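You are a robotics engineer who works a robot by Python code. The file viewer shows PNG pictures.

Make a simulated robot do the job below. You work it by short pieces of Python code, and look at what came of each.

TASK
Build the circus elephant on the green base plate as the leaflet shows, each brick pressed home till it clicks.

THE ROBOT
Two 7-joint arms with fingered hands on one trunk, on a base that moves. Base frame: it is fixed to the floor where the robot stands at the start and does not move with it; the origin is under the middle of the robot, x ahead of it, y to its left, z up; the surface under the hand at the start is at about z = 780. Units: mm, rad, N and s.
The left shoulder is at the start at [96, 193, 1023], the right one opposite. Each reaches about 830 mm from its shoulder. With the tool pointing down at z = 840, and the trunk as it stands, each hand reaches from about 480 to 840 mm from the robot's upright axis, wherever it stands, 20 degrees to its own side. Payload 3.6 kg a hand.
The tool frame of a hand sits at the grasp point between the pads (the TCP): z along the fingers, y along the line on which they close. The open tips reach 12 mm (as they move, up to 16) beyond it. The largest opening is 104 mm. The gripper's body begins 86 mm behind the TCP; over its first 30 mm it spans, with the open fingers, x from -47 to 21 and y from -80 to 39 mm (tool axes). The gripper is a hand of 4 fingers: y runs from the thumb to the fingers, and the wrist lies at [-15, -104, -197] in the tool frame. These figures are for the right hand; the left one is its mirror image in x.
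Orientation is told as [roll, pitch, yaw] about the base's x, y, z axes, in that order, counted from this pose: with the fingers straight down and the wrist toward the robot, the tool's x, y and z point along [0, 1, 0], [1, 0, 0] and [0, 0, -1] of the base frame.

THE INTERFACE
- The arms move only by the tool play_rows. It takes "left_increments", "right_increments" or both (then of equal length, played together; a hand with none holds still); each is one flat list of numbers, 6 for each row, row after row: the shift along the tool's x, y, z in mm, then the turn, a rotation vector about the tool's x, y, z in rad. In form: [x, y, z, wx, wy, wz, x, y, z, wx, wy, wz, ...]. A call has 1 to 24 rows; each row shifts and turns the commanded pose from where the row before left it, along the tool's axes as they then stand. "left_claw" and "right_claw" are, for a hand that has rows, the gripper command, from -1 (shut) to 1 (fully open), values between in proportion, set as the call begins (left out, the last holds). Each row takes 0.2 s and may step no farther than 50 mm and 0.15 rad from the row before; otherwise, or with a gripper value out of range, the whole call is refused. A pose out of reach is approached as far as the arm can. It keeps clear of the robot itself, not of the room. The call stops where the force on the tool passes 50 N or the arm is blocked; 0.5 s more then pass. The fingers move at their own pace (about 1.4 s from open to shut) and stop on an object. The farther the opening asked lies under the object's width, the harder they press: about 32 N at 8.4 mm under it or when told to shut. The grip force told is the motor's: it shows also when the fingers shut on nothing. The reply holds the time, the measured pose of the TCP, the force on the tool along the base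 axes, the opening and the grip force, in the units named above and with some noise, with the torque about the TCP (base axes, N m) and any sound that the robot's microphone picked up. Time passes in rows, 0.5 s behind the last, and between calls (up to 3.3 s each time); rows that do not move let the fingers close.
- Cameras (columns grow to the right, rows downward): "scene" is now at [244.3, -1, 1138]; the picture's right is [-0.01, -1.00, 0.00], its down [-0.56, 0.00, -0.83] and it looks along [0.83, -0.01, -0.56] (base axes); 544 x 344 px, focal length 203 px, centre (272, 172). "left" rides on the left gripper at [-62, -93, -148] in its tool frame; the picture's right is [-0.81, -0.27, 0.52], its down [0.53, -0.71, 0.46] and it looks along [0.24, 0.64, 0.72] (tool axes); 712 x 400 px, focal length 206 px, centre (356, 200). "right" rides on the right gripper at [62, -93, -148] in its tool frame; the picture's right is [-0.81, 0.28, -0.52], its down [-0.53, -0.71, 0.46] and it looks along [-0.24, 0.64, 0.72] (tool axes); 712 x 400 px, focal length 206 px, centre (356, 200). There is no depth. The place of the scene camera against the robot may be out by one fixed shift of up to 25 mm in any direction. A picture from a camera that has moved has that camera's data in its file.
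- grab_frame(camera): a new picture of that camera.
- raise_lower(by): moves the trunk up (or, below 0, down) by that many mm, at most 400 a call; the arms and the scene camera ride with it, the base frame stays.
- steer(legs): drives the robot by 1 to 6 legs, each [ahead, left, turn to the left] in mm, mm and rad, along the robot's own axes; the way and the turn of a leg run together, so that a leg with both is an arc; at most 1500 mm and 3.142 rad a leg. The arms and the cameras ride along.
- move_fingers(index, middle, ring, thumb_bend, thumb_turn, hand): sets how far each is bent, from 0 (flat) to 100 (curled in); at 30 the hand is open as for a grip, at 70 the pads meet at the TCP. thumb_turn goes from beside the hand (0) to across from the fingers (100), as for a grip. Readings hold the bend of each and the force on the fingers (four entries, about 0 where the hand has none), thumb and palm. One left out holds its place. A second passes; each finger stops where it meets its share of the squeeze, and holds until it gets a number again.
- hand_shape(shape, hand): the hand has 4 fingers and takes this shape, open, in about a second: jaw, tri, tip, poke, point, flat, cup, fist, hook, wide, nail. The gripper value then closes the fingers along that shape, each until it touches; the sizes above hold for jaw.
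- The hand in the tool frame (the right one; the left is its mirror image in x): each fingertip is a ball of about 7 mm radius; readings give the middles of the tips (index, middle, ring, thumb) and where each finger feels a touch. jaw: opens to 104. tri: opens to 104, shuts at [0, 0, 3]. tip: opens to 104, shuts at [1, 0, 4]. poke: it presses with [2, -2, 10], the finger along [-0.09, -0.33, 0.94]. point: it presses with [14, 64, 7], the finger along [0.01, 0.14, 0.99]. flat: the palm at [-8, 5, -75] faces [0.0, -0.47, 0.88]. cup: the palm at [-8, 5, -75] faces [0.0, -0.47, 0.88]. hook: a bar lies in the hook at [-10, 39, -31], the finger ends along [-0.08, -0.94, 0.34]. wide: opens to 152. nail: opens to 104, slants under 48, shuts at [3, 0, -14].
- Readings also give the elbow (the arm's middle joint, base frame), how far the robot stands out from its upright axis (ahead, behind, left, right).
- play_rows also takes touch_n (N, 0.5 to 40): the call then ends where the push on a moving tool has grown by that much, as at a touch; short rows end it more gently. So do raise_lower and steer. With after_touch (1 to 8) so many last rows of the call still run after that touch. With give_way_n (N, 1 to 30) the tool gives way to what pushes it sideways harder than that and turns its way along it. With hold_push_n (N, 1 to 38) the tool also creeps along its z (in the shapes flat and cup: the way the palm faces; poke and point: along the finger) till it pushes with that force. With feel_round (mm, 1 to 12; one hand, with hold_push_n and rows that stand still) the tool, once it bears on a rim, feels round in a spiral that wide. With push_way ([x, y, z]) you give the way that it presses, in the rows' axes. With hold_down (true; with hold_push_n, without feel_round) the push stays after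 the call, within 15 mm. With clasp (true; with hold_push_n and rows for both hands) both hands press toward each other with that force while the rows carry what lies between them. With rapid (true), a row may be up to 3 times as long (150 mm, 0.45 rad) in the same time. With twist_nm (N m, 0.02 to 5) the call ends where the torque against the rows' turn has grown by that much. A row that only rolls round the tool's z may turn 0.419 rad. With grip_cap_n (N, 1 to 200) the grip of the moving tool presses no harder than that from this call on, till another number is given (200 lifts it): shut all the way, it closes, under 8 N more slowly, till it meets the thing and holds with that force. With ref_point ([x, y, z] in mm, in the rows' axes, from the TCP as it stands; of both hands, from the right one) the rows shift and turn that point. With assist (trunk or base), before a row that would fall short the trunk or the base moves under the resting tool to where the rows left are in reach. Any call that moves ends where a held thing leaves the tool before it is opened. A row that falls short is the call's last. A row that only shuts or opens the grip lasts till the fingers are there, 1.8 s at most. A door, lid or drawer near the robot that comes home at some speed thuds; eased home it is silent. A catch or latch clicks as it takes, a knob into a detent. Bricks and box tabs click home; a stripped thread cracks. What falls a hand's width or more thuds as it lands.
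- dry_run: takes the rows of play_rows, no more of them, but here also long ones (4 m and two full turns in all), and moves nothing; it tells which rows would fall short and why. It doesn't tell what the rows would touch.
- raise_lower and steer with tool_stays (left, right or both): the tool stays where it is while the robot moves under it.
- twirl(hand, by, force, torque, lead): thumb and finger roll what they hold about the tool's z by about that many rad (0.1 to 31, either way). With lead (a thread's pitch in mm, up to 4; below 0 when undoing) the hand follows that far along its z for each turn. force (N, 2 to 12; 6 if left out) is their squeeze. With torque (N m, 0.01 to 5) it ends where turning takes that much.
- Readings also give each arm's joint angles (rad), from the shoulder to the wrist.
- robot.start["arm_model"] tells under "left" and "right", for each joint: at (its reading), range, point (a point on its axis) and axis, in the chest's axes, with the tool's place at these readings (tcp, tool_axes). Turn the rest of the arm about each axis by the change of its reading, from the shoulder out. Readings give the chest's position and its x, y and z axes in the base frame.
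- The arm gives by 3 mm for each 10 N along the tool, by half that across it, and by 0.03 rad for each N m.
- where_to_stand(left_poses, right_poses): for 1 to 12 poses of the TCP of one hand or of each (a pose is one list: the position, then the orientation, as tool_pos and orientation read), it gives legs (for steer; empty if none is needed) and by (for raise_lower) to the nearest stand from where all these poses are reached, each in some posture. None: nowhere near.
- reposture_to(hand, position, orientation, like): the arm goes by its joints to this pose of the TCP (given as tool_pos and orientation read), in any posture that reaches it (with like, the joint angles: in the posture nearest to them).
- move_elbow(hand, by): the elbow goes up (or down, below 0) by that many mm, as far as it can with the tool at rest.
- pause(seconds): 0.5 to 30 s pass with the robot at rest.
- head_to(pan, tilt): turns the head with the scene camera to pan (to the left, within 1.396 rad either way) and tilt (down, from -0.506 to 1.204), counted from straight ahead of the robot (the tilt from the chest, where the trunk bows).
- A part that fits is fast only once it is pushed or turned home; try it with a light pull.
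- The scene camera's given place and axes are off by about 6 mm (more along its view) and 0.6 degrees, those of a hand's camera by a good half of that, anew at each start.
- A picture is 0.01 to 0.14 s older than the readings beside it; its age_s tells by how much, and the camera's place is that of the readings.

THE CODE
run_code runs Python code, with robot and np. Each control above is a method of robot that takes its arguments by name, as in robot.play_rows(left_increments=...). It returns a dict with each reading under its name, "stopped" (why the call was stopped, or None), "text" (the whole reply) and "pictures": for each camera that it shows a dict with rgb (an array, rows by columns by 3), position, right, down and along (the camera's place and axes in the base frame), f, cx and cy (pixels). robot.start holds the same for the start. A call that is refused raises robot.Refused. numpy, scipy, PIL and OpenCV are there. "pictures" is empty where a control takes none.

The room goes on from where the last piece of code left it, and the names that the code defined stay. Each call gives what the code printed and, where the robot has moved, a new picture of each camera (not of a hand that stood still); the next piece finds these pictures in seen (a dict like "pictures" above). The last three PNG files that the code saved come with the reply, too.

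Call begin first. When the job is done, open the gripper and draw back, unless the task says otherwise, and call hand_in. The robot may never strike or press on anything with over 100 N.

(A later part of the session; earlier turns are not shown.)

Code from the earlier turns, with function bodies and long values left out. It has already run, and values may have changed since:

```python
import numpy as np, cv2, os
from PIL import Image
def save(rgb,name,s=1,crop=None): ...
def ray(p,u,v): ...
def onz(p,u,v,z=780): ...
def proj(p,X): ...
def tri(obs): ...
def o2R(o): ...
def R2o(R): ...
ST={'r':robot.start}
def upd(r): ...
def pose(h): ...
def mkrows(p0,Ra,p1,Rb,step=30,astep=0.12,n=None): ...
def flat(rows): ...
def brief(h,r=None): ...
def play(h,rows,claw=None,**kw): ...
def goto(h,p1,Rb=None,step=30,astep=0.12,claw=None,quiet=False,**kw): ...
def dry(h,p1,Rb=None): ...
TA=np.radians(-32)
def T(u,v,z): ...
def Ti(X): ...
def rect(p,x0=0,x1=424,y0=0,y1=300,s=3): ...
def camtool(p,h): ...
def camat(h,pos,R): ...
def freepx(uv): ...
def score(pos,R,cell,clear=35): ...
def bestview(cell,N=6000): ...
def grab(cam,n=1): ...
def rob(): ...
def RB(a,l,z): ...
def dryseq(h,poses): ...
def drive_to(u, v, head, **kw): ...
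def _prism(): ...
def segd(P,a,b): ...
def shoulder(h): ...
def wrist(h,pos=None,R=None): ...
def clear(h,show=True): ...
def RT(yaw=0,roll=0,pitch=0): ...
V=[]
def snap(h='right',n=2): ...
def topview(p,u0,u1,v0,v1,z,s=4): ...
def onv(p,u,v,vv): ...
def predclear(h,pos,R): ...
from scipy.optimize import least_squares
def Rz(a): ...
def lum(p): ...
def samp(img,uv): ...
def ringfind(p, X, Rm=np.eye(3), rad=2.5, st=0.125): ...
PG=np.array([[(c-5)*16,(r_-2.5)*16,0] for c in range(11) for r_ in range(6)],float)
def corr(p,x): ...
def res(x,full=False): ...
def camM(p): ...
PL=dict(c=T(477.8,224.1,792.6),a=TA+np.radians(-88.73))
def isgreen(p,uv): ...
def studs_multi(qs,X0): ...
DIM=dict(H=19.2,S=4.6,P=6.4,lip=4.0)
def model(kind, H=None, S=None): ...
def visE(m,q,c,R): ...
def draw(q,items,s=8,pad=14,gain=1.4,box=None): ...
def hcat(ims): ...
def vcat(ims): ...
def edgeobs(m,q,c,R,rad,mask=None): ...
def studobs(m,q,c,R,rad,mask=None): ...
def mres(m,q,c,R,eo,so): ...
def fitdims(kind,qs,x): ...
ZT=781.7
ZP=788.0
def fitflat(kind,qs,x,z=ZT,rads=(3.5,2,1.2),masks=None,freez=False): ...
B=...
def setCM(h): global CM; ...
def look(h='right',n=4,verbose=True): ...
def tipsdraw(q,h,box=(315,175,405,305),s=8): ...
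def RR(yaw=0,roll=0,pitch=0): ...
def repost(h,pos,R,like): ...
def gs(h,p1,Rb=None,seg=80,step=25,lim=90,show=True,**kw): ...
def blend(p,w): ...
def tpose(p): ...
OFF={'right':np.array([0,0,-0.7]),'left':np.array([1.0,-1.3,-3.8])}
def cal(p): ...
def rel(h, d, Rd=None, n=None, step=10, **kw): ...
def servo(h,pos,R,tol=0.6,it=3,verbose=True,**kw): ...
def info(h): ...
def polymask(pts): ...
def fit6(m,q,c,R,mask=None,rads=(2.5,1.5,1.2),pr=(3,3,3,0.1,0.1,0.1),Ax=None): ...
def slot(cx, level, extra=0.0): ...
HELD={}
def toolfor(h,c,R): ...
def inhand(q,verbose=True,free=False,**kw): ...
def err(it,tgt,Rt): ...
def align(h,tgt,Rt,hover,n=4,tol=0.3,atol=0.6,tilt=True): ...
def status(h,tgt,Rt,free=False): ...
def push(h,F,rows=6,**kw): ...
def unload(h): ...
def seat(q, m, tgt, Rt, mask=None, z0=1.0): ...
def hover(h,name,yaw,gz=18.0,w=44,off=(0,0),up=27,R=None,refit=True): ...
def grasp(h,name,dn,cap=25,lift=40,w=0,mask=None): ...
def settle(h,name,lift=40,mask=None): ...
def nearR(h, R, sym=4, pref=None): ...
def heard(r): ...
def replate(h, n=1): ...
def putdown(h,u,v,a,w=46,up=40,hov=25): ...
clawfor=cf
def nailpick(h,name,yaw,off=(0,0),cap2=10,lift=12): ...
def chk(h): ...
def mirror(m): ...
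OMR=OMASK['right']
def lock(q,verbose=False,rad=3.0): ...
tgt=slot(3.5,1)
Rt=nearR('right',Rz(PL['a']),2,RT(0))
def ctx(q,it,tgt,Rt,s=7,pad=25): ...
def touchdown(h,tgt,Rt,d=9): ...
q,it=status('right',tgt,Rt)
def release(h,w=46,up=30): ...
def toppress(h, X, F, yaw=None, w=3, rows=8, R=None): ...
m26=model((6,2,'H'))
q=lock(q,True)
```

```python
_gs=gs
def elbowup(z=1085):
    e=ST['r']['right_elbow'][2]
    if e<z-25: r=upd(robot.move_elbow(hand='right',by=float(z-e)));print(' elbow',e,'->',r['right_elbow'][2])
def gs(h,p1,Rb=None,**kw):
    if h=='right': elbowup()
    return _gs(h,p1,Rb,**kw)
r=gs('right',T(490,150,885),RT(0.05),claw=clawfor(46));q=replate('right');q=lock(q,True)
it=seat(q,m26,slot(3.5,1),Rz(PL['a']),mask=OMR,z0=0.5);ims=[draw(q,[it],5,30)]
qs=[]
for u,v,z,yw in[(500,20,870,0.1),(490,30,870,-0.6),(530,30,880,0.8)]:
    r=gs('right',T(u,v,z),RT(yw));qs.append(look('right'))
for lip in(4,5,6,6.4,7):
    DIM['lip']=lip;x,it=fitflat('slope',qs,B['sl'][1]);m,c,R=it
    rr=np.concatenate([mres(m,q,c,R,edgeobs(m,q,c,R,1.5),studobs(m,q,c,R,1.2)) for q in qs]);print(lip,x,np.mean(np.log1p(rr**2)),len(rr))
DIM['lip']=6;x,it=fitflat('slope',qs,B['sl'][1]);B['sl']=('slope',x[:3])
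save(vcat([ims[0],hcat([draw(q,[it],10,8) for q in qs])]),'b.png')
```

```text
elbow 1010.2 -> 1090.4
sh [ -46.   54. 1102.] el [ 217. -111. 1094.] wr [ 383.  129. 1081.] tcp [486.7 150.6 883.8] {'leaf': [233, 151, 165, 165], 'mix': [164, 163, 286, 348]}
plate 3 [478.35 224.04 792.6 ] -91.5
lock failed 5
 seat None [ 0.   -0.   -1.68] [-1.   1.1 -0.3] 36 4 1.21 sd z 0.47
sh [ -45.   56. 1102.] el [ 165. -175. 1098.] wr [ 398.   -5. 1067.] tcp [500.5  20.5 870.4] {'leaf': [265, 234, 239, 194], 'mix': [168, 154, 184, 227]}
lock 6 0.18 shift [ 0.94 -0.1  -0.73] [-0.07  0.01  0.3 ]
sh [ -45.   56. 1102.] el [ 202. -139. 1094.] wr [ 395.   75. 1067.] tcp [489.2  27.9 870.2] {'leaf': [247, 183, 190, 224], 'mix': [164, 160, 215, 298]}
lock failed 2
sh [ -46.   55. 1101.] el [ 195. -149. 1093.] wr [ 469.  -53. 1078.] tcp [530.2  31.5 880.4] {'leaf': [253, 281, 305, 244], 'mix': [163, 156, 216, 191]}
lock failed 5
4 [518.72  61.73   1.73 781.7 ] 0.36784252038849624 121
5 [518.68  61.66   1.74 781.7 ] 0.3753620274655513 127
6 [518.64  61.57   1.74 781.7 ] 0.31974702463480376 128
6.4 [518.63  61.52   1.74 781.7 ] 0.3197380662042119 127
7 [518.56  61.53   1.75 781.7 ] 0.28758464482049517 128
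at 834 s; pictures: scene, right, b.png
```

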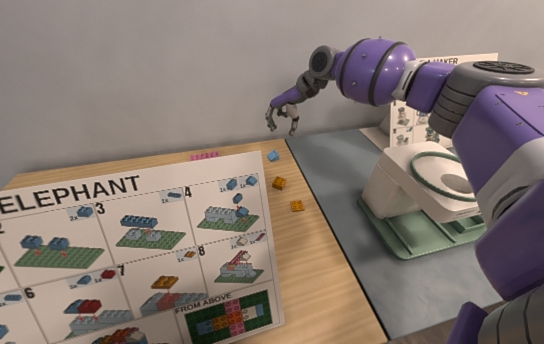

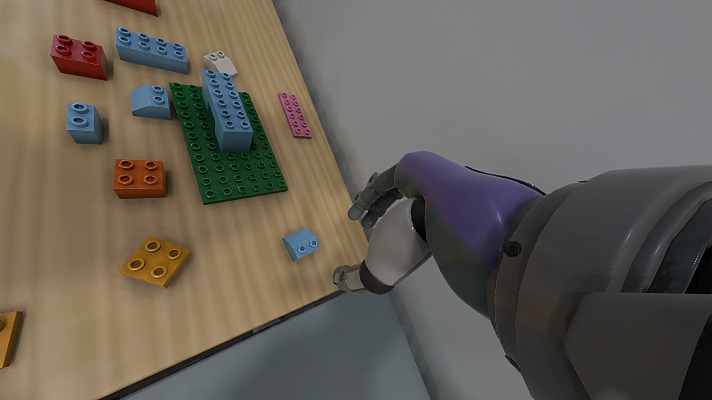

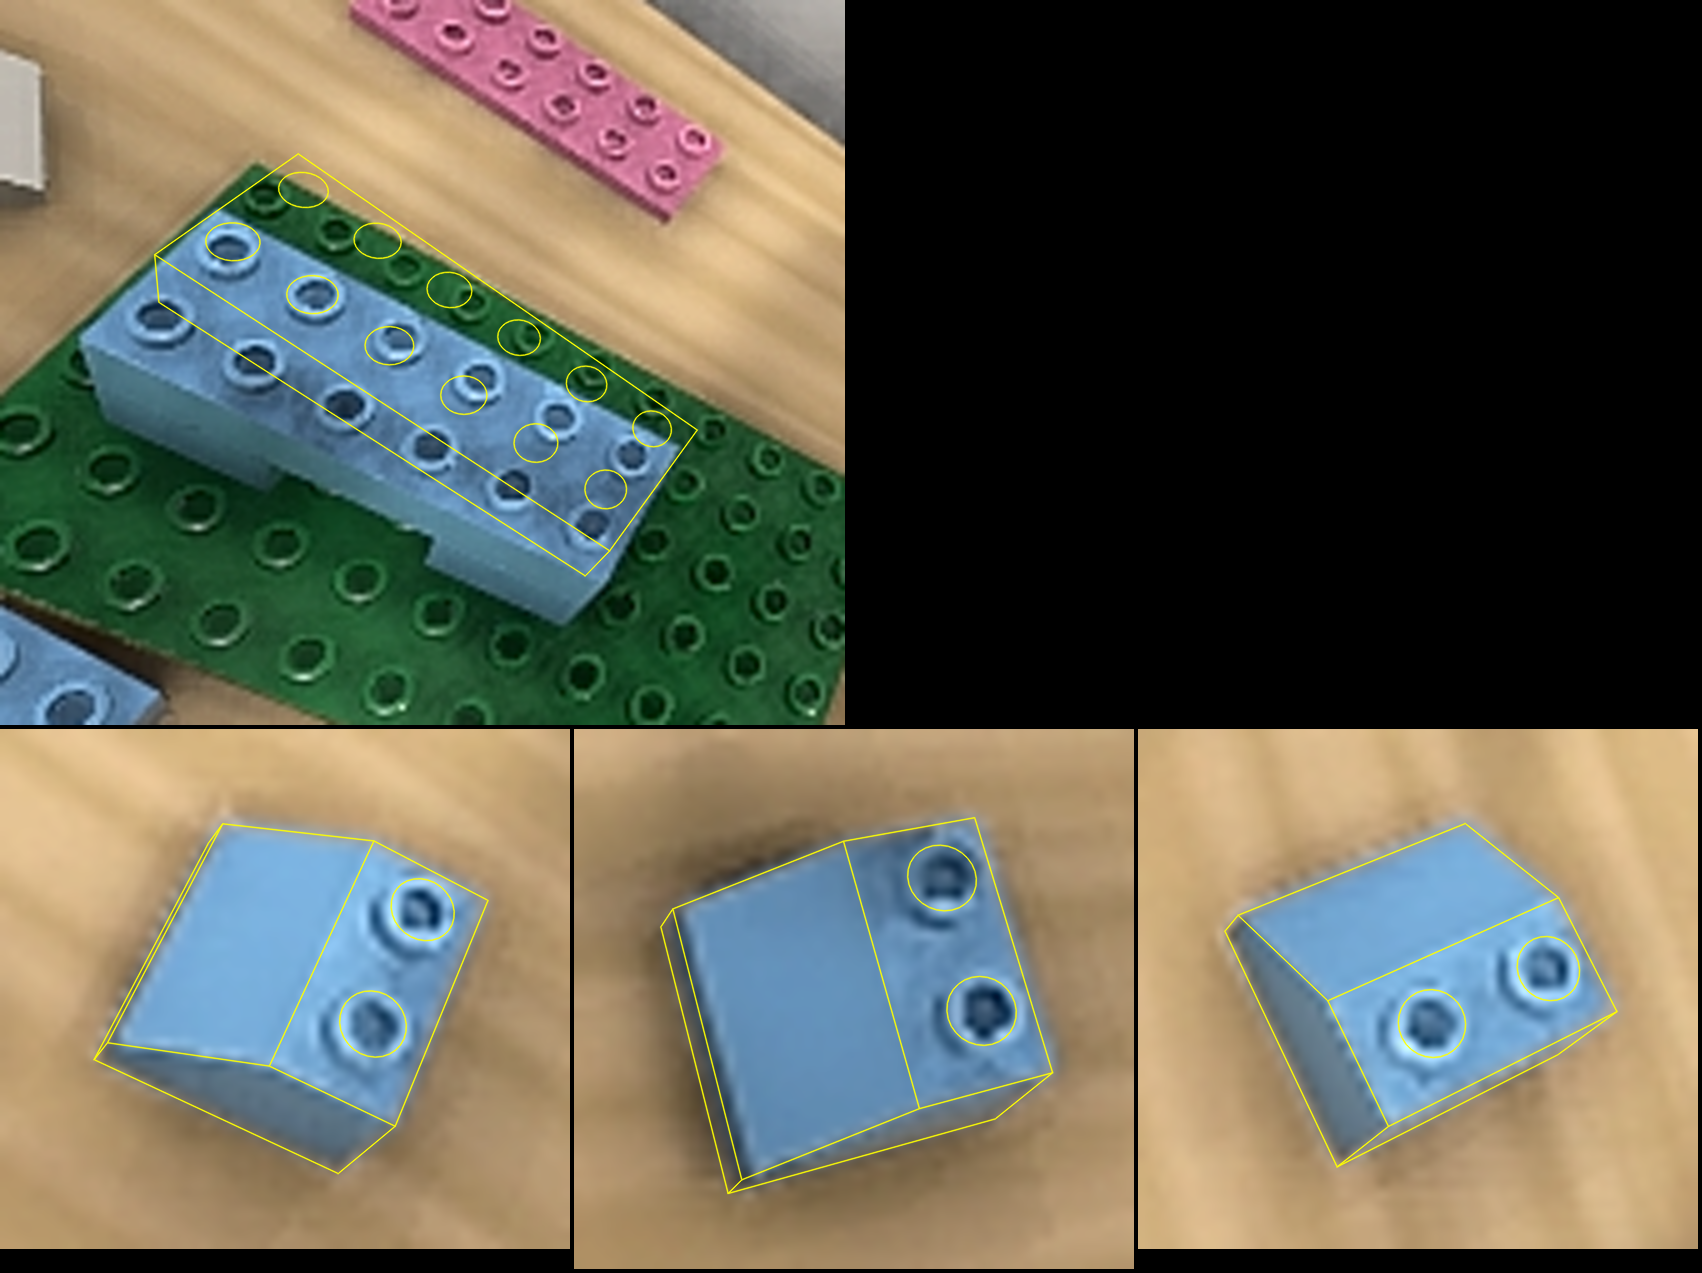

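```python
def findplate(q,span=24,verbose=True):
    rgb=q['rgb'].astype(float);G=((rgb[...,1]>1.3*rgb[...,0]+3)&(rgb[...,1]>1.2*rgb[...,2])).astype(np.float32)
    Wd=((rgb[...,0]>rgb[...,1])&(rgb[...,1]>1.15*rgb[...,2])&(rgb[...,0]<1.45*rgb[...,1])).astype(np.float32)
    best=(-1e9,)
    gx=np.arange(-88-span-6,88+span+6.1,1.0);gy=np.arange(-48-span-6,48+span+6.1,1.0)
    for da in np.radians(np.arange(-10,10.1,1.0)):
        Rp=Rz(PL['a']+da);X=np.r_[PL['c'][:2],ZP-1]+gx[None,:,None]*Rp[:,0]+gy[:,None,None]*Rp[:,1]
        uv=proj(q,X.reshape(-1,3)).reshape(len(gy),len(gx),2).astype(np.float32)
        im=cv2.remap(G-Wd,uv[...,0],uv[...,1],cv2.INTER_LINEAR)
        c=cv2.matchTemplate(im,np.ones((97,177),np.float32),cv2.TM_CCORR);j,i=np.unravel_index(c.argmax(),c.shape)
        if c.max()>best[0]: best=(c.max(),da,Rp@[gx[i]+88,gy[j]+48,0])
    PL['c']=PL['c']+best[2];PL['a']+=best[1]
    for rad in(4,2,1.2):
        Rp=Rz(PL['a']);ks=[];Y=[]
        for k,g in enumerate(PG):
            X=PL['c']+Rp@g
            if not isgreen(q,proj(q,X)[0]): continue
            y,s=ringfind(q,X,Rp,rad)
            if s>0.05: ks.append(k);Y.append(y)
        if len(ks)<8: raise RuntimeError('few studs %d'%len(ks))
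        Y=np.array(Y);s=least_squares(lambda x:((np.r_[x[:2],0]+PG[ks]@Rz(x[2]).T)-Y)[:,:2].ravel(),np.r_[PL['c'][:2],PL['a']],loss='cauchy',f_scale=0.4)
        PL['c']=np.r_[s.x[:2],PL['c'][2]];PL['a']=s.x[2]
    if verbose: print('plate',len(ks),Ti(PL['c']).round(2),np.degrees(PL['a']-TA).round(2))
def replate(h):
    q=cal(snap(h,4));findplate(q);return lock(q)
DIM['lip']=6.4
q=cal(V[-4]);findplate(q);q=lock(q,True)
it=seat(q,m26,slot(3.5,1),Rz(PL['a']),mask=OMR,z0=0.5);save(draw(q,[(model((11,6,'P')),np.r_[PL['c'][:2],ZT],Rz(PL['a'])),it],5,15),'b.png')
for k in('b1','b24','b3','red','white','orange','pink'):
    x,_=fitflat(B[k][0],[q],B[k][1]);print(k,x[:2],np.degrees(x[2]).round(1),B[k][1][:2])
```

```text
plate 35 [468.82 222.55 792.6 ] -84.66
lock 35 0.02 shift [-0.02 -0.07  0.33] [0.02 0.   0.01]
 seat 35 [0.02 0.06 0.04] [ 0.3 -0.4 -0.1] 76 12 0.3 sd z 0.28
b1 [395.64 264.35] 178.9 [396.34 263.94]
b24 [403.46 351.1 ] -1.3 [405.3  352.27]
b3 [349.24 223.56] -90.1 [349.8 223.5]
red [345.44 312.9 ] 88.3 [346.6  314.74]
white [478.03 356.97] -44.6 [477.89 357.34]
orange [384.73 160.53] -3.5 [384.91 160.9 ]
pink [575.83 284.79] 91.7 [577.95 283.1 ]
at 834 s; pictures: b.png
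```

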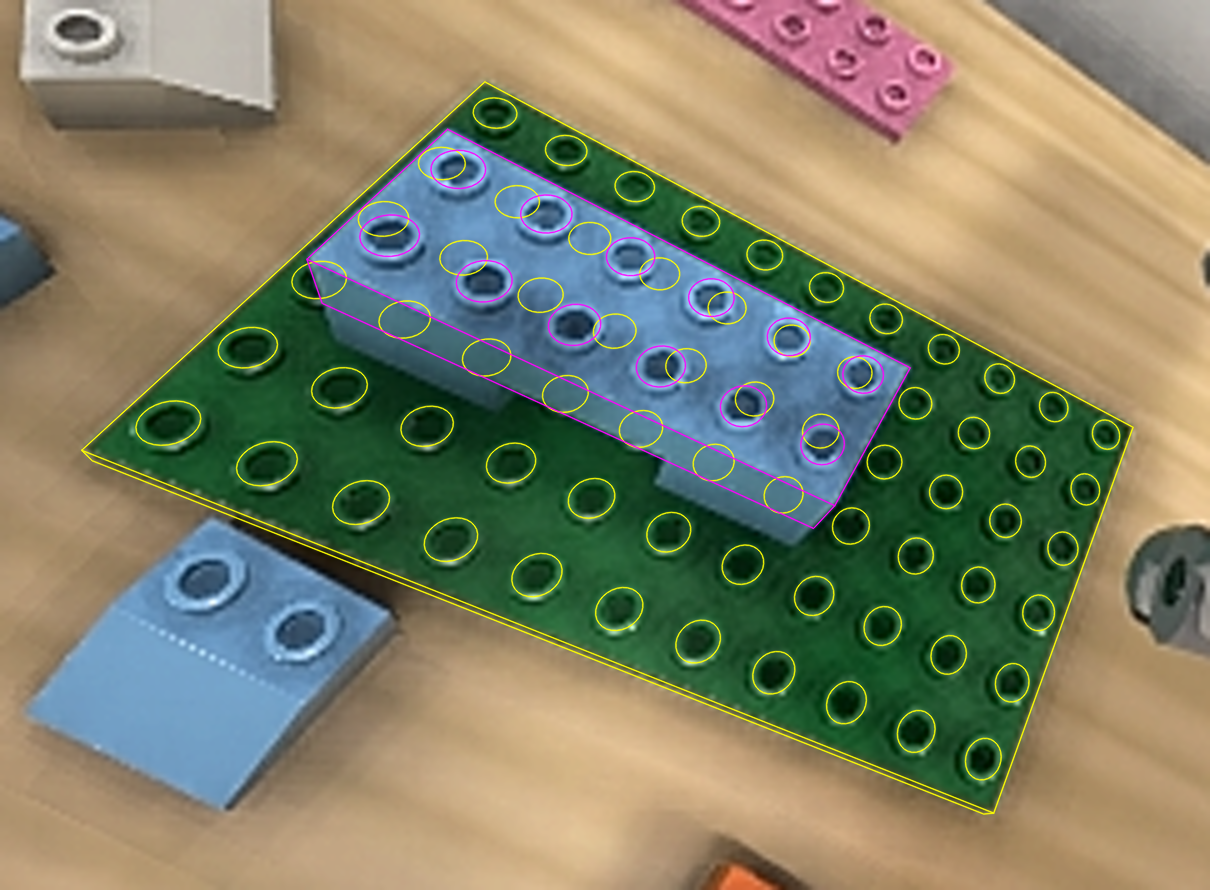

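```python
a=B['sl'][1][2]
r=gs('right',T(515,60,860),RT(a-np.pi/2))
q,it,dn=hover('right','sl',a-np.pi/2,gz=14.5,w=45,off=(-3.5,0))
q=grasp('right','sl',dn,cap=18,lift=30);chk('right')
r=gs('right',T(480,75,845),RT(1.0))
q,it=putdown('right',458,80,np.radians(205),up=40);print(ST['r']['right_joint angles'])
save(draw(q,[it],8,20),'b.png');os.remove('a.png')
a=B['sl'][1][2];yw=a+np.pi/2-2*np.pi
print(np.degrees(yw),dryseq('right',[(T(470,80,860),RT(0.5)),(T(460,80,850),RT(yw)),(T(460,80,797),RT(yw))]))
```

```text
sh [ -46.   54. 1103.] el [ 191. -150. 1097.] wr [ 416.   29. 1056.] tcp [516.1  60.8 858.7] {'leaf': [255, 220, 231, 195], 'mix': [166, 154, 214, 257]}
sh [ -46.   54. 1103.] el [ 193. -149. 1089.] wr [ 419.   25. 1028.] tcp [518.9  57.3 830.4] {'leaf': [253, 223, 236, 202], 'mix': [158, 138, 201, 248]}
 hover 40 [519.   61.7] 100.3 [ 1.3  0.6 -9.1] 0.6
 hover 39 [519.1  61.7] 100.1 [ 0.  -0.1 -0.7] 0.5
right w 26.5 gf 17.6 ff [7.5, 8.3, 0.0, 0.1, 16.0, 0.1] F [-0.5, 0.7, 0.5] tips [[9.4, 19.6, 4.1], [-8.2, 19.2, 4.1], [-26.0, -6.4, -63.2], [1.1, -20.5, 3.3]] stop None
   > right_touch: [[8.8, 15.4, 4.2], [-8.0, 15.1, 3.9], -, [-0.9, -15.2, 3.8]]
 expect [ 4.    0.12 13.4 ]
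 inhand [ 4.   -0.69 13.42] rpy [  -0.7    1.1 -176.4] 26 2 0.69 [0.3  0.29 0.15] [0.8 1.  0.6]
 inhand [ 3.94 -0.03 14.41] rpy [  -0.9    0.2 -175.7] 25 2 0.48 [0.34 0.71 1.01] [0.8 0.9 0.8]
 inhand [ 4.24 -0.68 13.42] rpy [  -0.8    0.8 -176. ] 26 2 0.53 [0.22 0.28 0.15] [0.9 0.7 0.6]
26.5 [7.6, 8.5, 0.0, 0.0, 16.0, 0.1]
 grip 26.5 [7.6, 8.5, 0.0, 0.0, 16.0, 0.1] []
sh [ -47.   55. 1103.] el [ 184. -159. 1085.] wr [ 437.  -20. 1042.] tcp [480.3  75.8 844.9] {'leaf': [258, 257, 234, 199], 'mix': [155, 135, 191, 171]}
sh [ -47.   55. 1105.] el [ 239.  -65. 1070.] wr [ 522.   -3. 1030.] tcp [461.7  81.4 832. ] {'leaf': [200, 219, 212, 292], 'mix': [149, 145, 238, 169]}
 down [-1.8  1.3 -0.9] True
[] [-0.3, -0.2, 0.2]
sl [456.   80.4] 204.7
[1.939, 0.925, -1.459, 0.801, 2.143, -1.566, -1.738]
-65.33583046452664 every row is in reach
right fingertips at the last pose, as now bent (base frame): [[861.0, -143.0, 793.0], [845.0, -141.0, 793.0], [833.0, -102.0, 852.0], [860.0, -81.0, 794.0]]
at 859 s; pictures: scene, right, b.png
```

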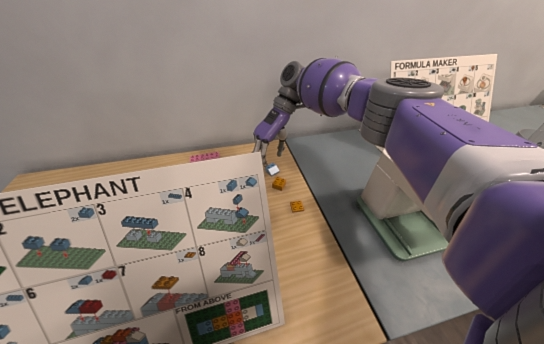

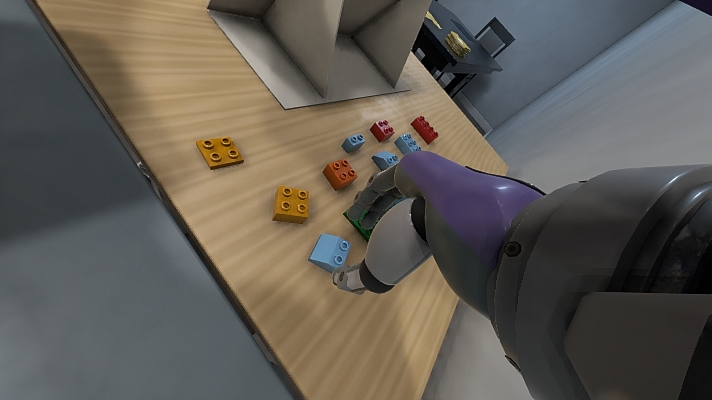

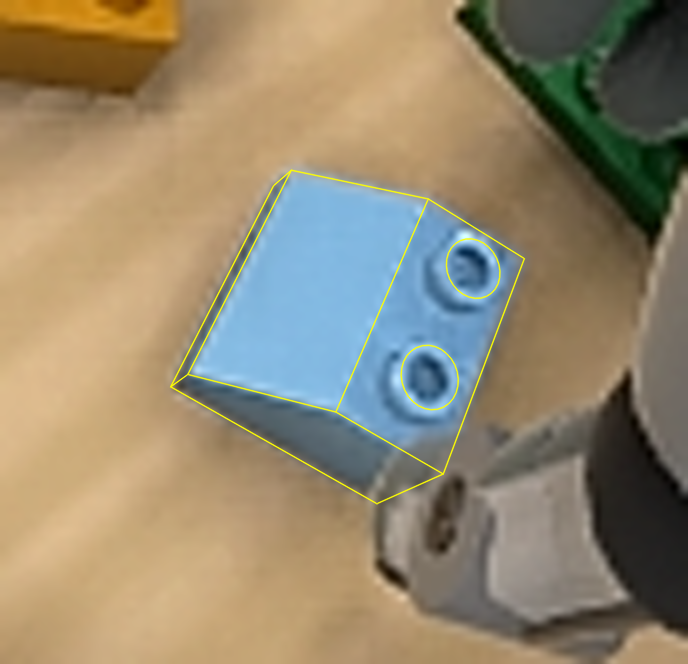

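```python
def shiftplate(u,v,a,col=3.5,level=1,gz=13):
    h='right';X=slot(col,level,gz);R=RT(PL['a']-TA+np.pi/2)
    r=gs(h,X+[0,0,42]+OFF[h],R,claw=clawfor(47));q=replate(h)
    X=slot(col,level,gz);R=RT(PL['a']-TA+np.pi/2)
    q=servo(h,X+[0,0,28],R,verbose=False);r=rel(h,[0,0,-28],step=3,touch_n=2.5);assert not r['stopped']
    r=play(h,[[0]*6]*6,claw=-1,grip_cap_n=20);chk(h)
    r=rel(h,[0,0,4],n=2);Rd=Rz(TA+a-PL['a']);c1=T(u,v,PL['c'][2]);X1=c1+Rd@(X-PL['c'])
    r=rel(h,X1-X,Rd,n=6);print(r[h+'_wrist_force'],heard(r))
    r=rel(h,[0,0,-8],n=12,touch_n=2.5);print(r['stopped'] is not None,heard(r))
    r=play(h,[[0]*6]*5,claw=clawfor(47));r=rel(h,[0,0,45],step=6);PL['c'],PL['a']=c1,TA+a
    return replate(h)
r=gs('right',T(470,130,875),RT(0.6))
q=shiftplate(480,221,np.radians(-86.5))
seat(q,m26,slot(3.5,1),Rz(PL['a']),mask=OMR,z0=0.5)
r=gs('right',T(470,130,875),RT(-0.3))
q,it,dn=hover('right','sl',yw,gz=16.5,w=45,off=(-4.2,0));print(ST['r']['right_joint angles'])
save(draw(q,[it],8,20),'b.png')
```

```text
sh [ -45.   55. 1102.] el [ 191. -150. 1099.] wr [ 393.   59. 1072.] tcp [470.6 129.9 875.2] {'leaf': [254, 191, 197, 135], 'mix': [169, 163, 235, 265]}
sh [ -47.   55. 1107.] el [ 251.  -42. 1090.] wr [ 364.  221. 1058.] tcp [467.1 245.8 861.3] {'leaf': [185, 106, 141, 143], 'mix': [175, 175, 360, 426]}
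plate 23 [469.61 221.92 792.6 ] -84.61
 grip 24.7 [8.6, 10.8, 0.1, 0.0, 19.4, 0.0] []
[0.4, 0.9, 0.0] []
True []
plate 25 [478.91 221.34 792.6 ] -86.87
 seat 25 [-0.01  0.04  0.24] [ 0.6 -0.3 -0.1] 41 7 0.35 sd z 0.36
sh [ -46.   55. 1101.] el [ 226. -104. 1090.] wr [ 366.  146. 1073.] tcp [470.2 129.8 876.1] {'leaf': [227, 132, 145, 174], 'mix': [160, 160, 278, 357]}
sh [ -46.   53. 1104.] el [ 245.  -65. 1075.] wr [ 404.  171. 1031.] tcp [460.3  82.  833.6] {'leaf': [200, 141, 181, 258], 'mix': [153, 153, 262, 357]}
 hover 26 [456.8  80.3] 205.2 [-0.7  0.7 -8.1] 0.4
 hover 27 [456.8  80.5] 205.1 [0.1 0.7 0.1] 0.3
[1.979, 0.927, -1.609, 1.545, 0.956, -1.798, 2.196]
at 889 s; pictures: scene, right, b.png
```

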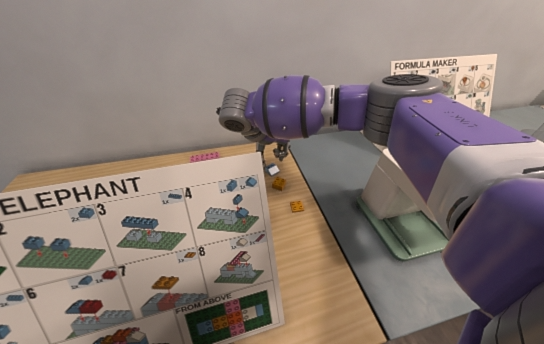

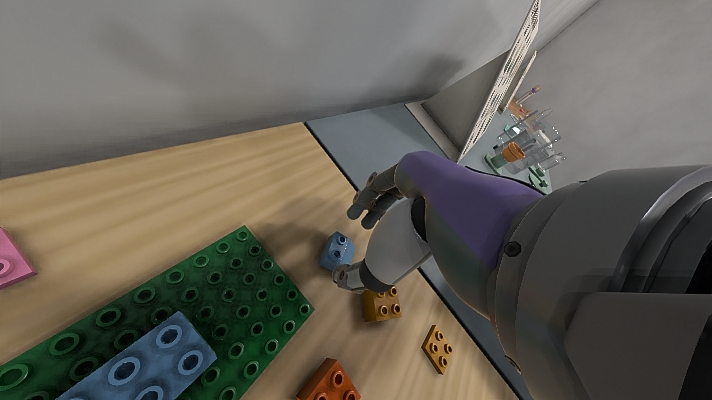

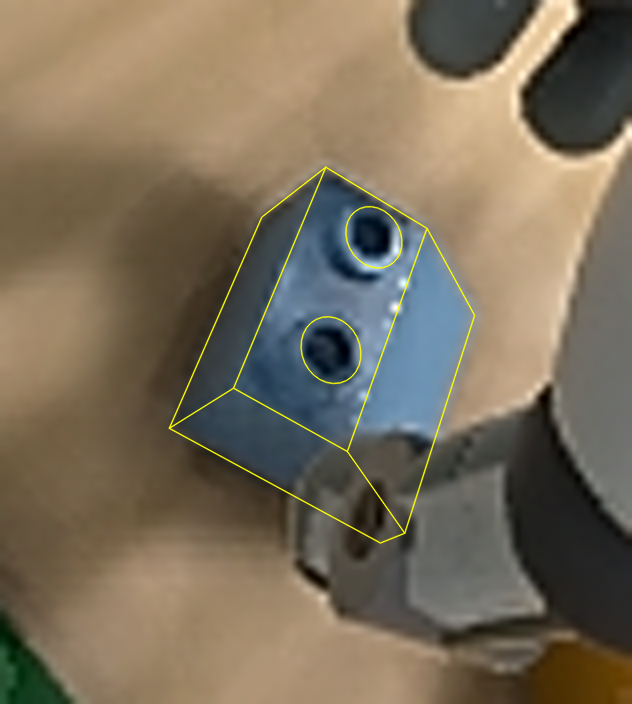

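```python
q=grasp('right','sl',dn,cap=26,lift=40);chk('right')
Image.open('a.png').save('c.png');os.remove('a.png')
def bring(h,col,level,extra,Rt_of,hov=32,via=True,**kw):
    Rt=Rt_of();tgt=slot(col,level,extra);pos,Rtool=toolfor(h,tgt+[0,0,hov],Rt)
    print(Ti(pos).round(1),R2o(Rz(-TA)@Rtool).round(2),predclear(h,pos-[0,0,hov],Rtool))
    r=gs(h,pos+OFF[h],Rtool);chk(h)
    q=replate(h);Rt=Rt_of();tgt=slot(col,level,extra)
    q,it=align(h,tgt,Rt,8.0,**kw);return q,it,tgt,Rt
r=gs('right',T(470,110,850),RT(-0.3))
q,it,tgt,Rt=bring('right',8.5,0,0,lambda:Rz(PL['a']))
save(ctx(q,it,tgt,Rt,9),'b.png')
```

```text
right w 24.5 gf 26.2 ff [11.6, 12.7, 0.0, 0.1, 24.2, 0.1] F [-0.5, 0.3, 0.6] tips [[9.5, 19.7, 4.2], [-8.6, 20.1, 3.9], [-25.3, -4.7, -64.8], [0.3, -20.2, 2.5]] stop None
   > right_touch: [[9.4, 16.2, 3.2], [-7.9, 15.8, 3.0], -, [0.4, -16.1, 3.6]]
 expect [-4.2   0.44 16.65]
 inhand [-4.06 -0.09 16.65] rpy [  0.6  -1.3 -69.2] 36 2 0.73 [0.33 0.41 0.15] [0.9 0.8 0.7]
 inhand [-4.22  0.54 17.51] rpy [  0.9  -1.  -69.4] 37 2 0.8 [0.42 0.83 1.16] [0.7 0.6 0.5]
 inhand [-3.95  0.02 16.65] rpy [  0.8  -1.1 -69.4] 37 2 0.82 [0.2  0.34 0.15] [0.7 0.5 0.5]
24.5 [11.6, 12.7, 0.0, 0.0, 24.1, 0.0]
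 grip 24.5 [11.6, 12.7, 0.0, 0.0, 24.1, 0.0] []
sh [ -46.   54. 1103.] el [ 216. -115. 1088.] wr [ 367.  128. 1049.] tcp [470.5 112.2 851.8] {'leaf': [235, 137, 146, 176], 'mix': [158, 156, 259, 335]}
[481.8 169.  836.7] [0.02 0.01 0.08] {'el': array([ 230.,  -91., 1081.]), 'D': 447, 'leaf': [219, 142, 165, 172], 'mix': [152, 150]}
sh [ -47.   55. 1100.] el [ 225.  -99. 1086.] wr [ 380.  141. 1033.] tcp [481.1 167.7 835.8] {'leaf': [224, 139, 158, 162], 'mix': [156, 155, 283, 348]}
 grip 24.4 [11.6, 12.3, 0.1, 0.0, 23.9, 0.0] []
plate 23 [477.81 220.39 792.6 ] -86.89
 align 22 [ 0.15 -1.03 31.34] [-0.2  0.2 -2. ] [-3.6 -0.4 16.7]
 align 22 [ 0.98 -0.07  8.23] [-0.6 -0.   1.4] [-4.3 -0.5 16.7]
 align 22 [-0.46  0.02  8.43] [ 0.3 -0.5  0.7] [-4.3 -0.4 16.7]
 align 22 [0.03 0.34 8.32] [-0.1  0.5  0.2] [-3.8 -0.6 16.7]
 align 21 [-0.79 -0.11  7.18] [-0.4 -0.  -0.8] [-3.2 -0.8 16.7]
at 906 s; pictures: scene, right, c.png, b.png
```

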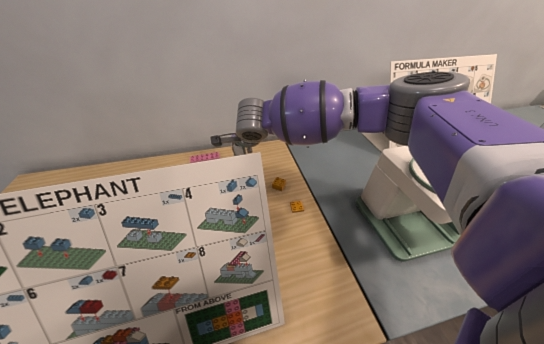

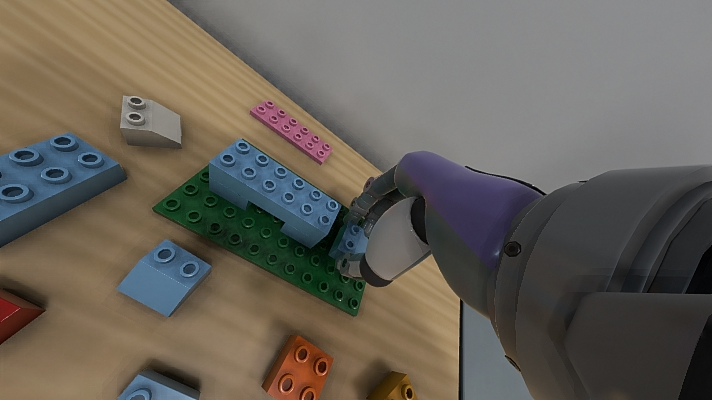

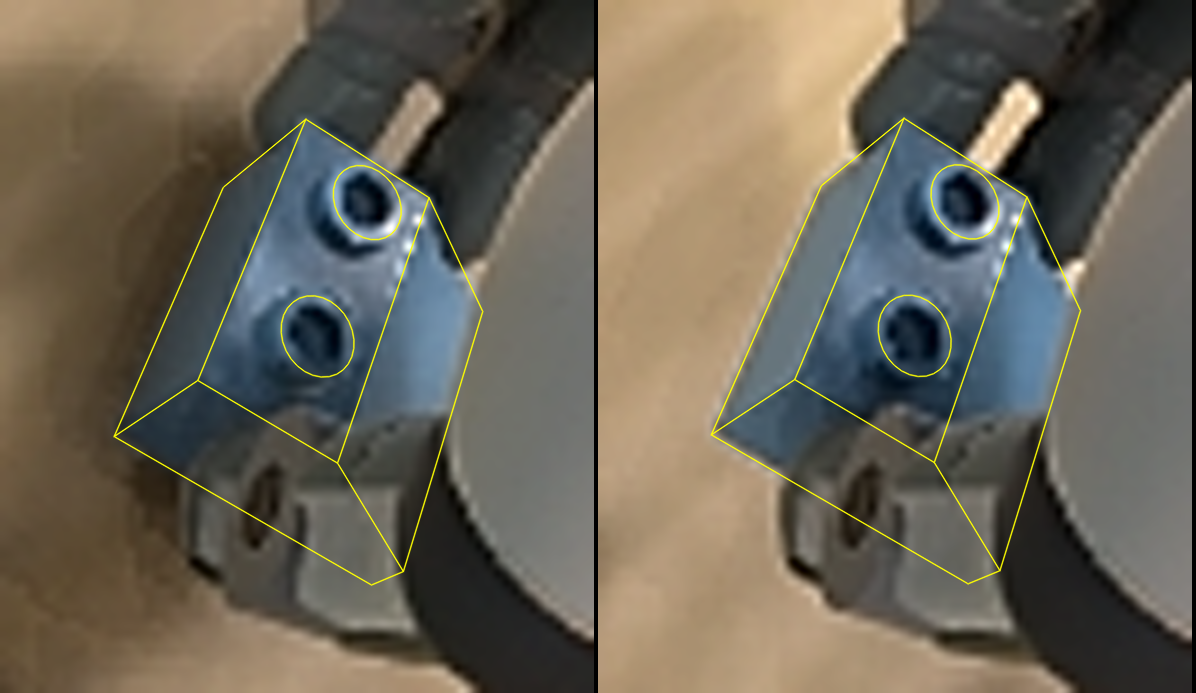

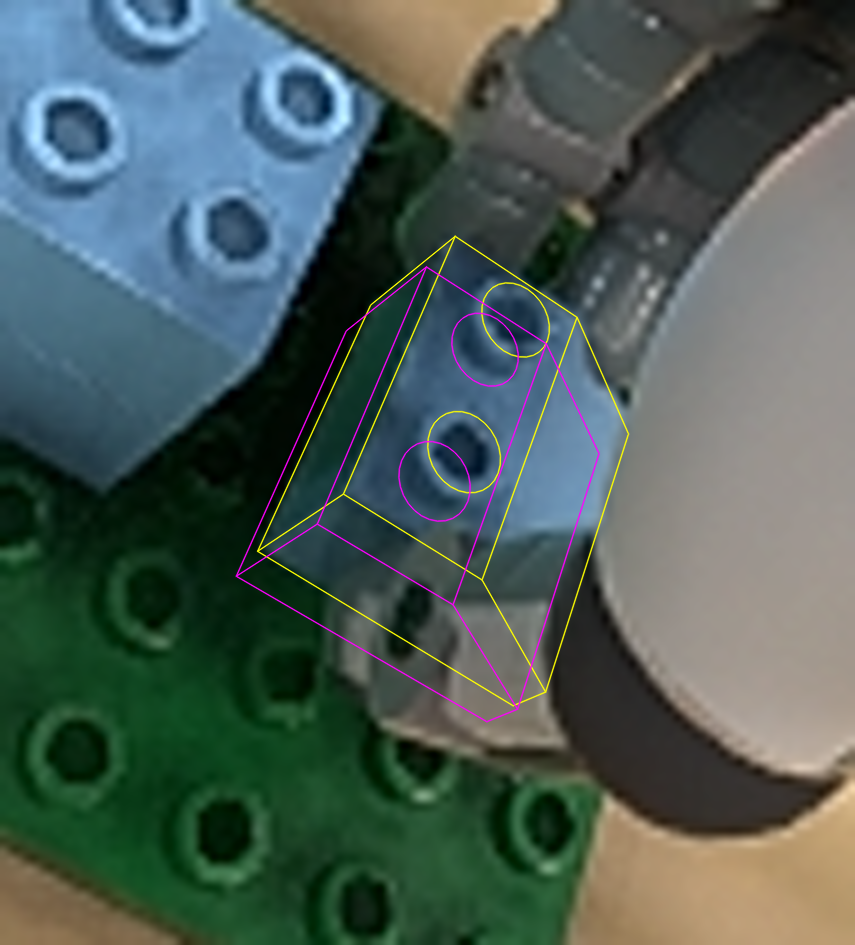

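```python
q,it=touchdown('right',tgt,Rt)
r=push('right',18,rows=8)
q,it=status('right',tgt,Rt)
save(ctx(q,it,tgt,Rt,9),'b.png')
```

```text
touch True []
 at 20 [0.29 0.39 3.02] [-0.2 -0.5 -0.4] inhand [-3.4 -0.7 16.7] F [0.0, 0.0, 1.6] tcp [481.7 167.4 807.7]
right w 23.7 gf 26.5 ff [12.7, 13.0, 0.0, 0.0, 32.5, 0.0] F [-4.1, -1.3, 18.5] tips [[8.5, 18.9, 3.1], [-9.2, 18.6, 3.4], [-24.8, -4.0, -66.5], [-0.5, -21.3, 3.0]] stop None
   > right_touch: [[8.2, 15.9, 3.3], [-9.1, 14.9, 3.4], -, [-0.4, -18.5, 4.3]]
   > heard: click
 at 19 [ 0.64  1.11 -1.19] [ 0.3 -0.  -0. ] inhand [-4.8 -0.5 16.6] F [-3.6, -1.9, 18.2] tcp [482.1 168.4 803.5]
at 912 s; pictures: scene, right, b.png
```

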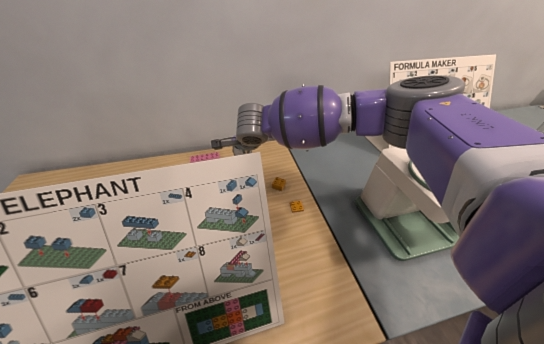

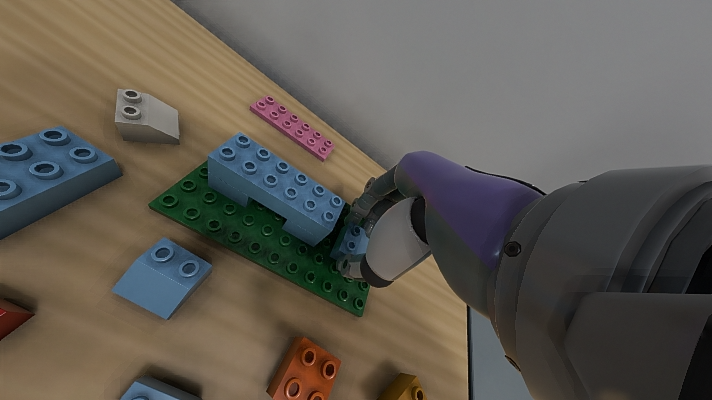

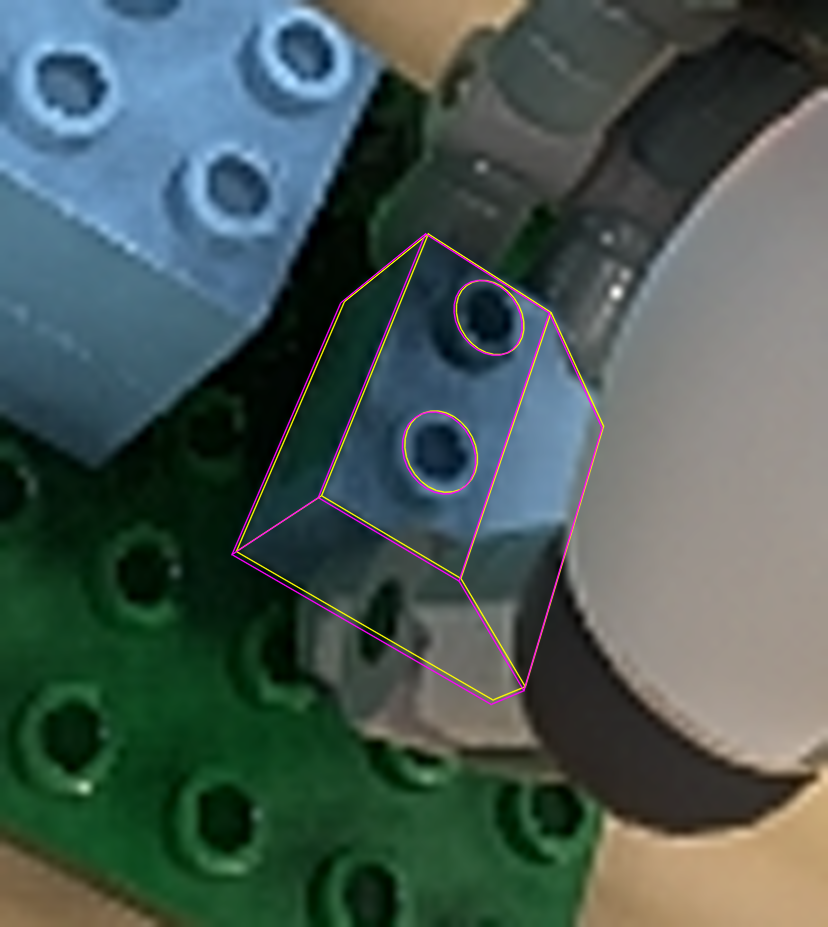

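```python
def unload(h):
    for i in range(4):
        r=upd(robot.pause(seconds=0.5));F=np.array(r[h+'_wrist_force'])
        if heard(r): print(heard(r))
        if F[2]<3: break
        r=rel(h,[0,0,F[2]*0.33],n=3)
        if heard(r): print(heard(r))
    print(' unloaded',F)
release('right',w=45,up=50)
r=gs('right',T(470,140,880),RT(0.1));q=replate('right');msl=model('slope')
it=seat(q,msl,slot(8.5,0),Rz(PL['a']),mask=OMR,z0=0.5);ims=[draw(q,[it],7,30)]
r=gs('right',T(400,190,865),RT(1.2))
q,it,dn=hover('right','b3',B['b3'][1][2]+np.pi,gz=16,w=45);ims.append(draw(q,[it],7,30));save(hcat(ims),'b.png')
```

```text
unloaded [ 0.2 -0.3  1.9]
 released [] [] [-0.6, 0.0, -0.3]
sh [ -46.   55. 1106.] el [ 208. -129. 1098.] wr [ 367.  114. 1077.] tcp [468.3 140.2 880.2] {'leaf': [244, 146, 152, 144], 'mix': [167, 166, 267, 329]}
plate 27 [477.12 221.47 792.6 ] -87.27
 seat 28 [0.   0.02 0.82] [ 0.7 -0.5  0.1] 36 2 0.22 sd z 0.5
sh [ -48.   53. 1106.] el [ 198. -138. 1091.] wr [ 378.   88. 1062.] tcp [400.3 191.  864.6] {'leaf': [250, 164, 154, 89], 'mix': [161, 157, 250, 254]}
sh [ -48.   53. 1106.] el [ 210. -124. 1075.] wr [ 365.  120. 1028.] tcp [350.5 223.4 830.3] {'leaf': [240, 139, 94, 79], 'mix': [145, 141, 260, 248]}
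 hover 11 [349.3 223.2] -90.3 [ 0.7  1.7 -6.4] 0.9
 hover 11 [349.2 223.2] -90.1 [-0.6  0.1 -1. ] 0.3
 hover 10 [349.3 223. ] -89.8 [ 0.5 -0.3  1. ] 0.6
at 929 s; pictures: scene, right, b.png
```

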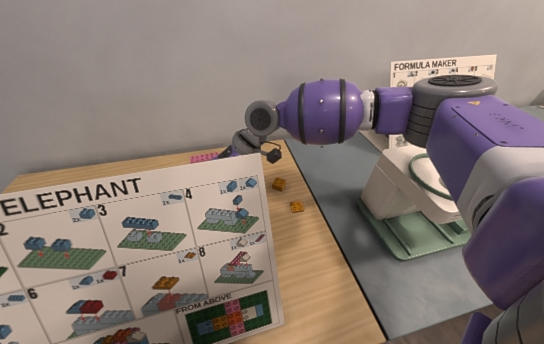

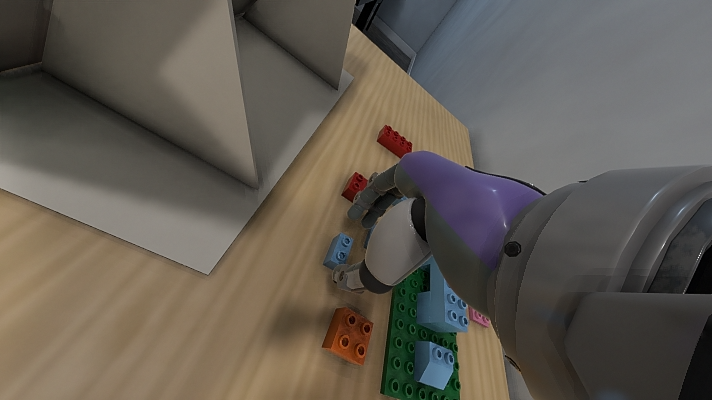

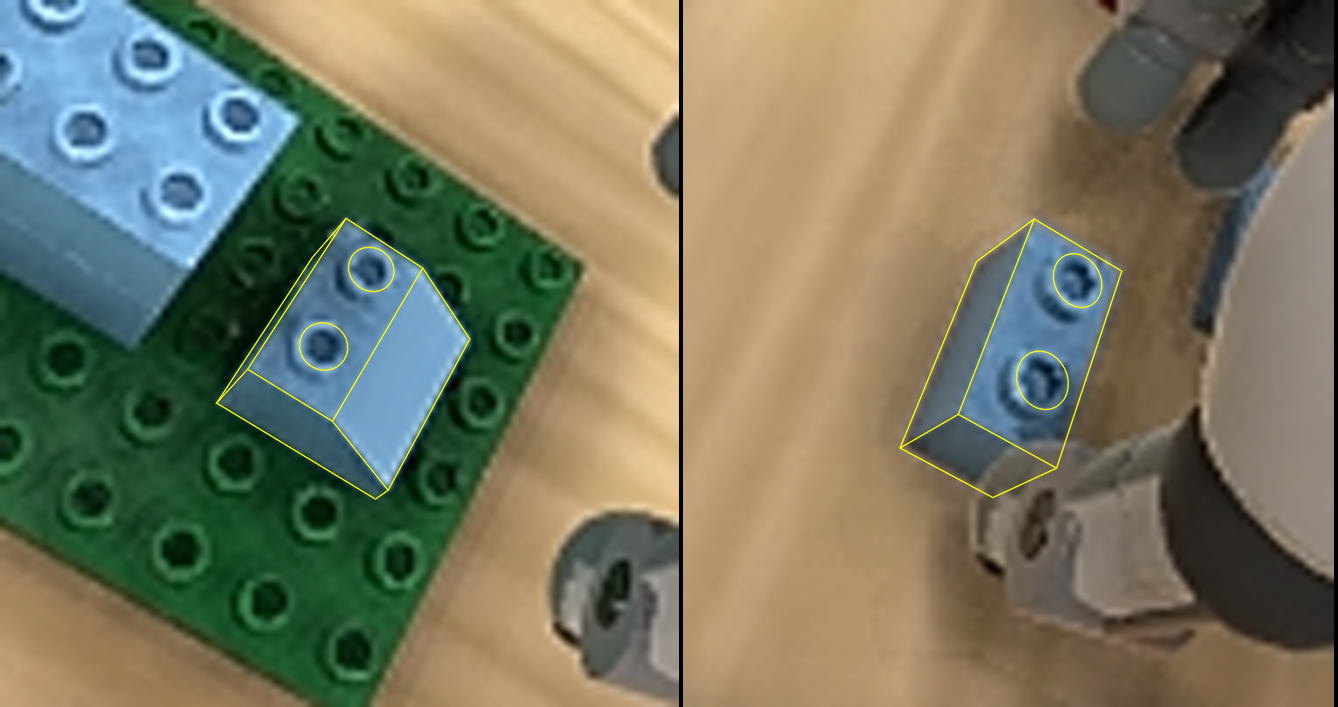

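```python
q=grasp('right','b3',dn,cap=18,lift=30);chk('right')
Image.open('a.png').save('c.png');os.remove('a.png')
r=gs('right',T(420,180,858),RT(0.9))
q,it,tgt,Rt=bring('right',8,1,0,lambda:nearR('right',Rz(PL['a']+np.pi/2),2,RT(0)),hov=30)
save(ctx(q,it,tgt,Rt,9),'b.png')
```

```text
right w 25.4 gf 18.3 ff [7.7, 9.0, 0.0, 0.0, 16.4, 0.0] F [0.4, 0.0, 0.3] tips [[7.6, 19.3, 4.3], [-8.0, 17.7, 4.3], [-25.0, -7.1, -63.2], [0.7, -22.5, 2.7]] stop None
   > right_touch: [[7.0, 14.5, 4.0], [-8.3, 14.1, 4.0], -, [0.4, -16.6, 3.3]]
 expect [ 0.27 -0.37 16.45]
 inhand [-0.27 -2.53 16.47] rpy [ 1.  -0.4 -6. ] 32 2 0.71 [0.24 0.4  0.15] [1.  0.7 0.6]
 inhand [-0.98 -1.01 18.59] rpy [ 0.3  0.  -5.5] 28 2 0.54 [0.62 1.14 1.51] [1.  0.7 0.6]
 inhand [-0.24 -2.54 16.47] rpy [ 0.7 -0.4 -6.1] 30 2 0.88 [0.24 0.41 0.15] [1.  0.7 0.6]
25.3 [7.8, 9.3, 0.1, 0.1, 16.6, 0.0]
 grip 25.3 [7.8, 9.3, 0.1, 0.1, 16.6, 0.0] []
sh [ -46.   55. 1103.] el [ 197. -143. 1094.] wr [ 367.   88. 1056.] tcp [420.1 178.6 858.7] {'leaf': [251, 156, 159, 89], 'mix': [164, 157, 244, 269]}
[481.8 173.7 853.7] [ 0.02 -0.01  0.1 ] {'el': array([ 229.,  -94., 1082.]), 'D': 441, 'leaf': [220, 137, 158, 163], 'mix': [153, 152]}
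sh [ -46.   55. 1103.] el [ 225.  -98. 1090.] wr [ 378.  146. 1050.] tcp [481.8 174.4 854. ] {'leaf': [225, 137, 155, 157], 'mix': [161, 161, 292, 356]}
 grip 21.3 [3.1, 13.9, 0.1, 0.0, 13.9, 0.0] []
plate 23 [477.38 221.17 792.6 ] -87.28
 align 23 [ 0.87 -1.81 31.57] [ 4.7 -3.5  0.7] [-1.2 -2.9 16.4]
 align 23 [ 0.67 -2.    6.44] [ 4.3  4.5 -3.6] [-1.4 -4.9 16.5]
 align 24 [0.52 1.1  8.02] [ 3.3  0.2 -1.5] [-1.6 -3.6 16.5]
 align 27 [ 0.   -1.04  8.48] [-3.  -0.9 -1. ] [-1.5 -4.9 16.5]
 align 22 [-0.67  1.74  7.71] [ 3.   1.5 -1.7] [-1.6 -2.7 16.4]
at 948 s; pictures: scene, right, c.png, b.png
```

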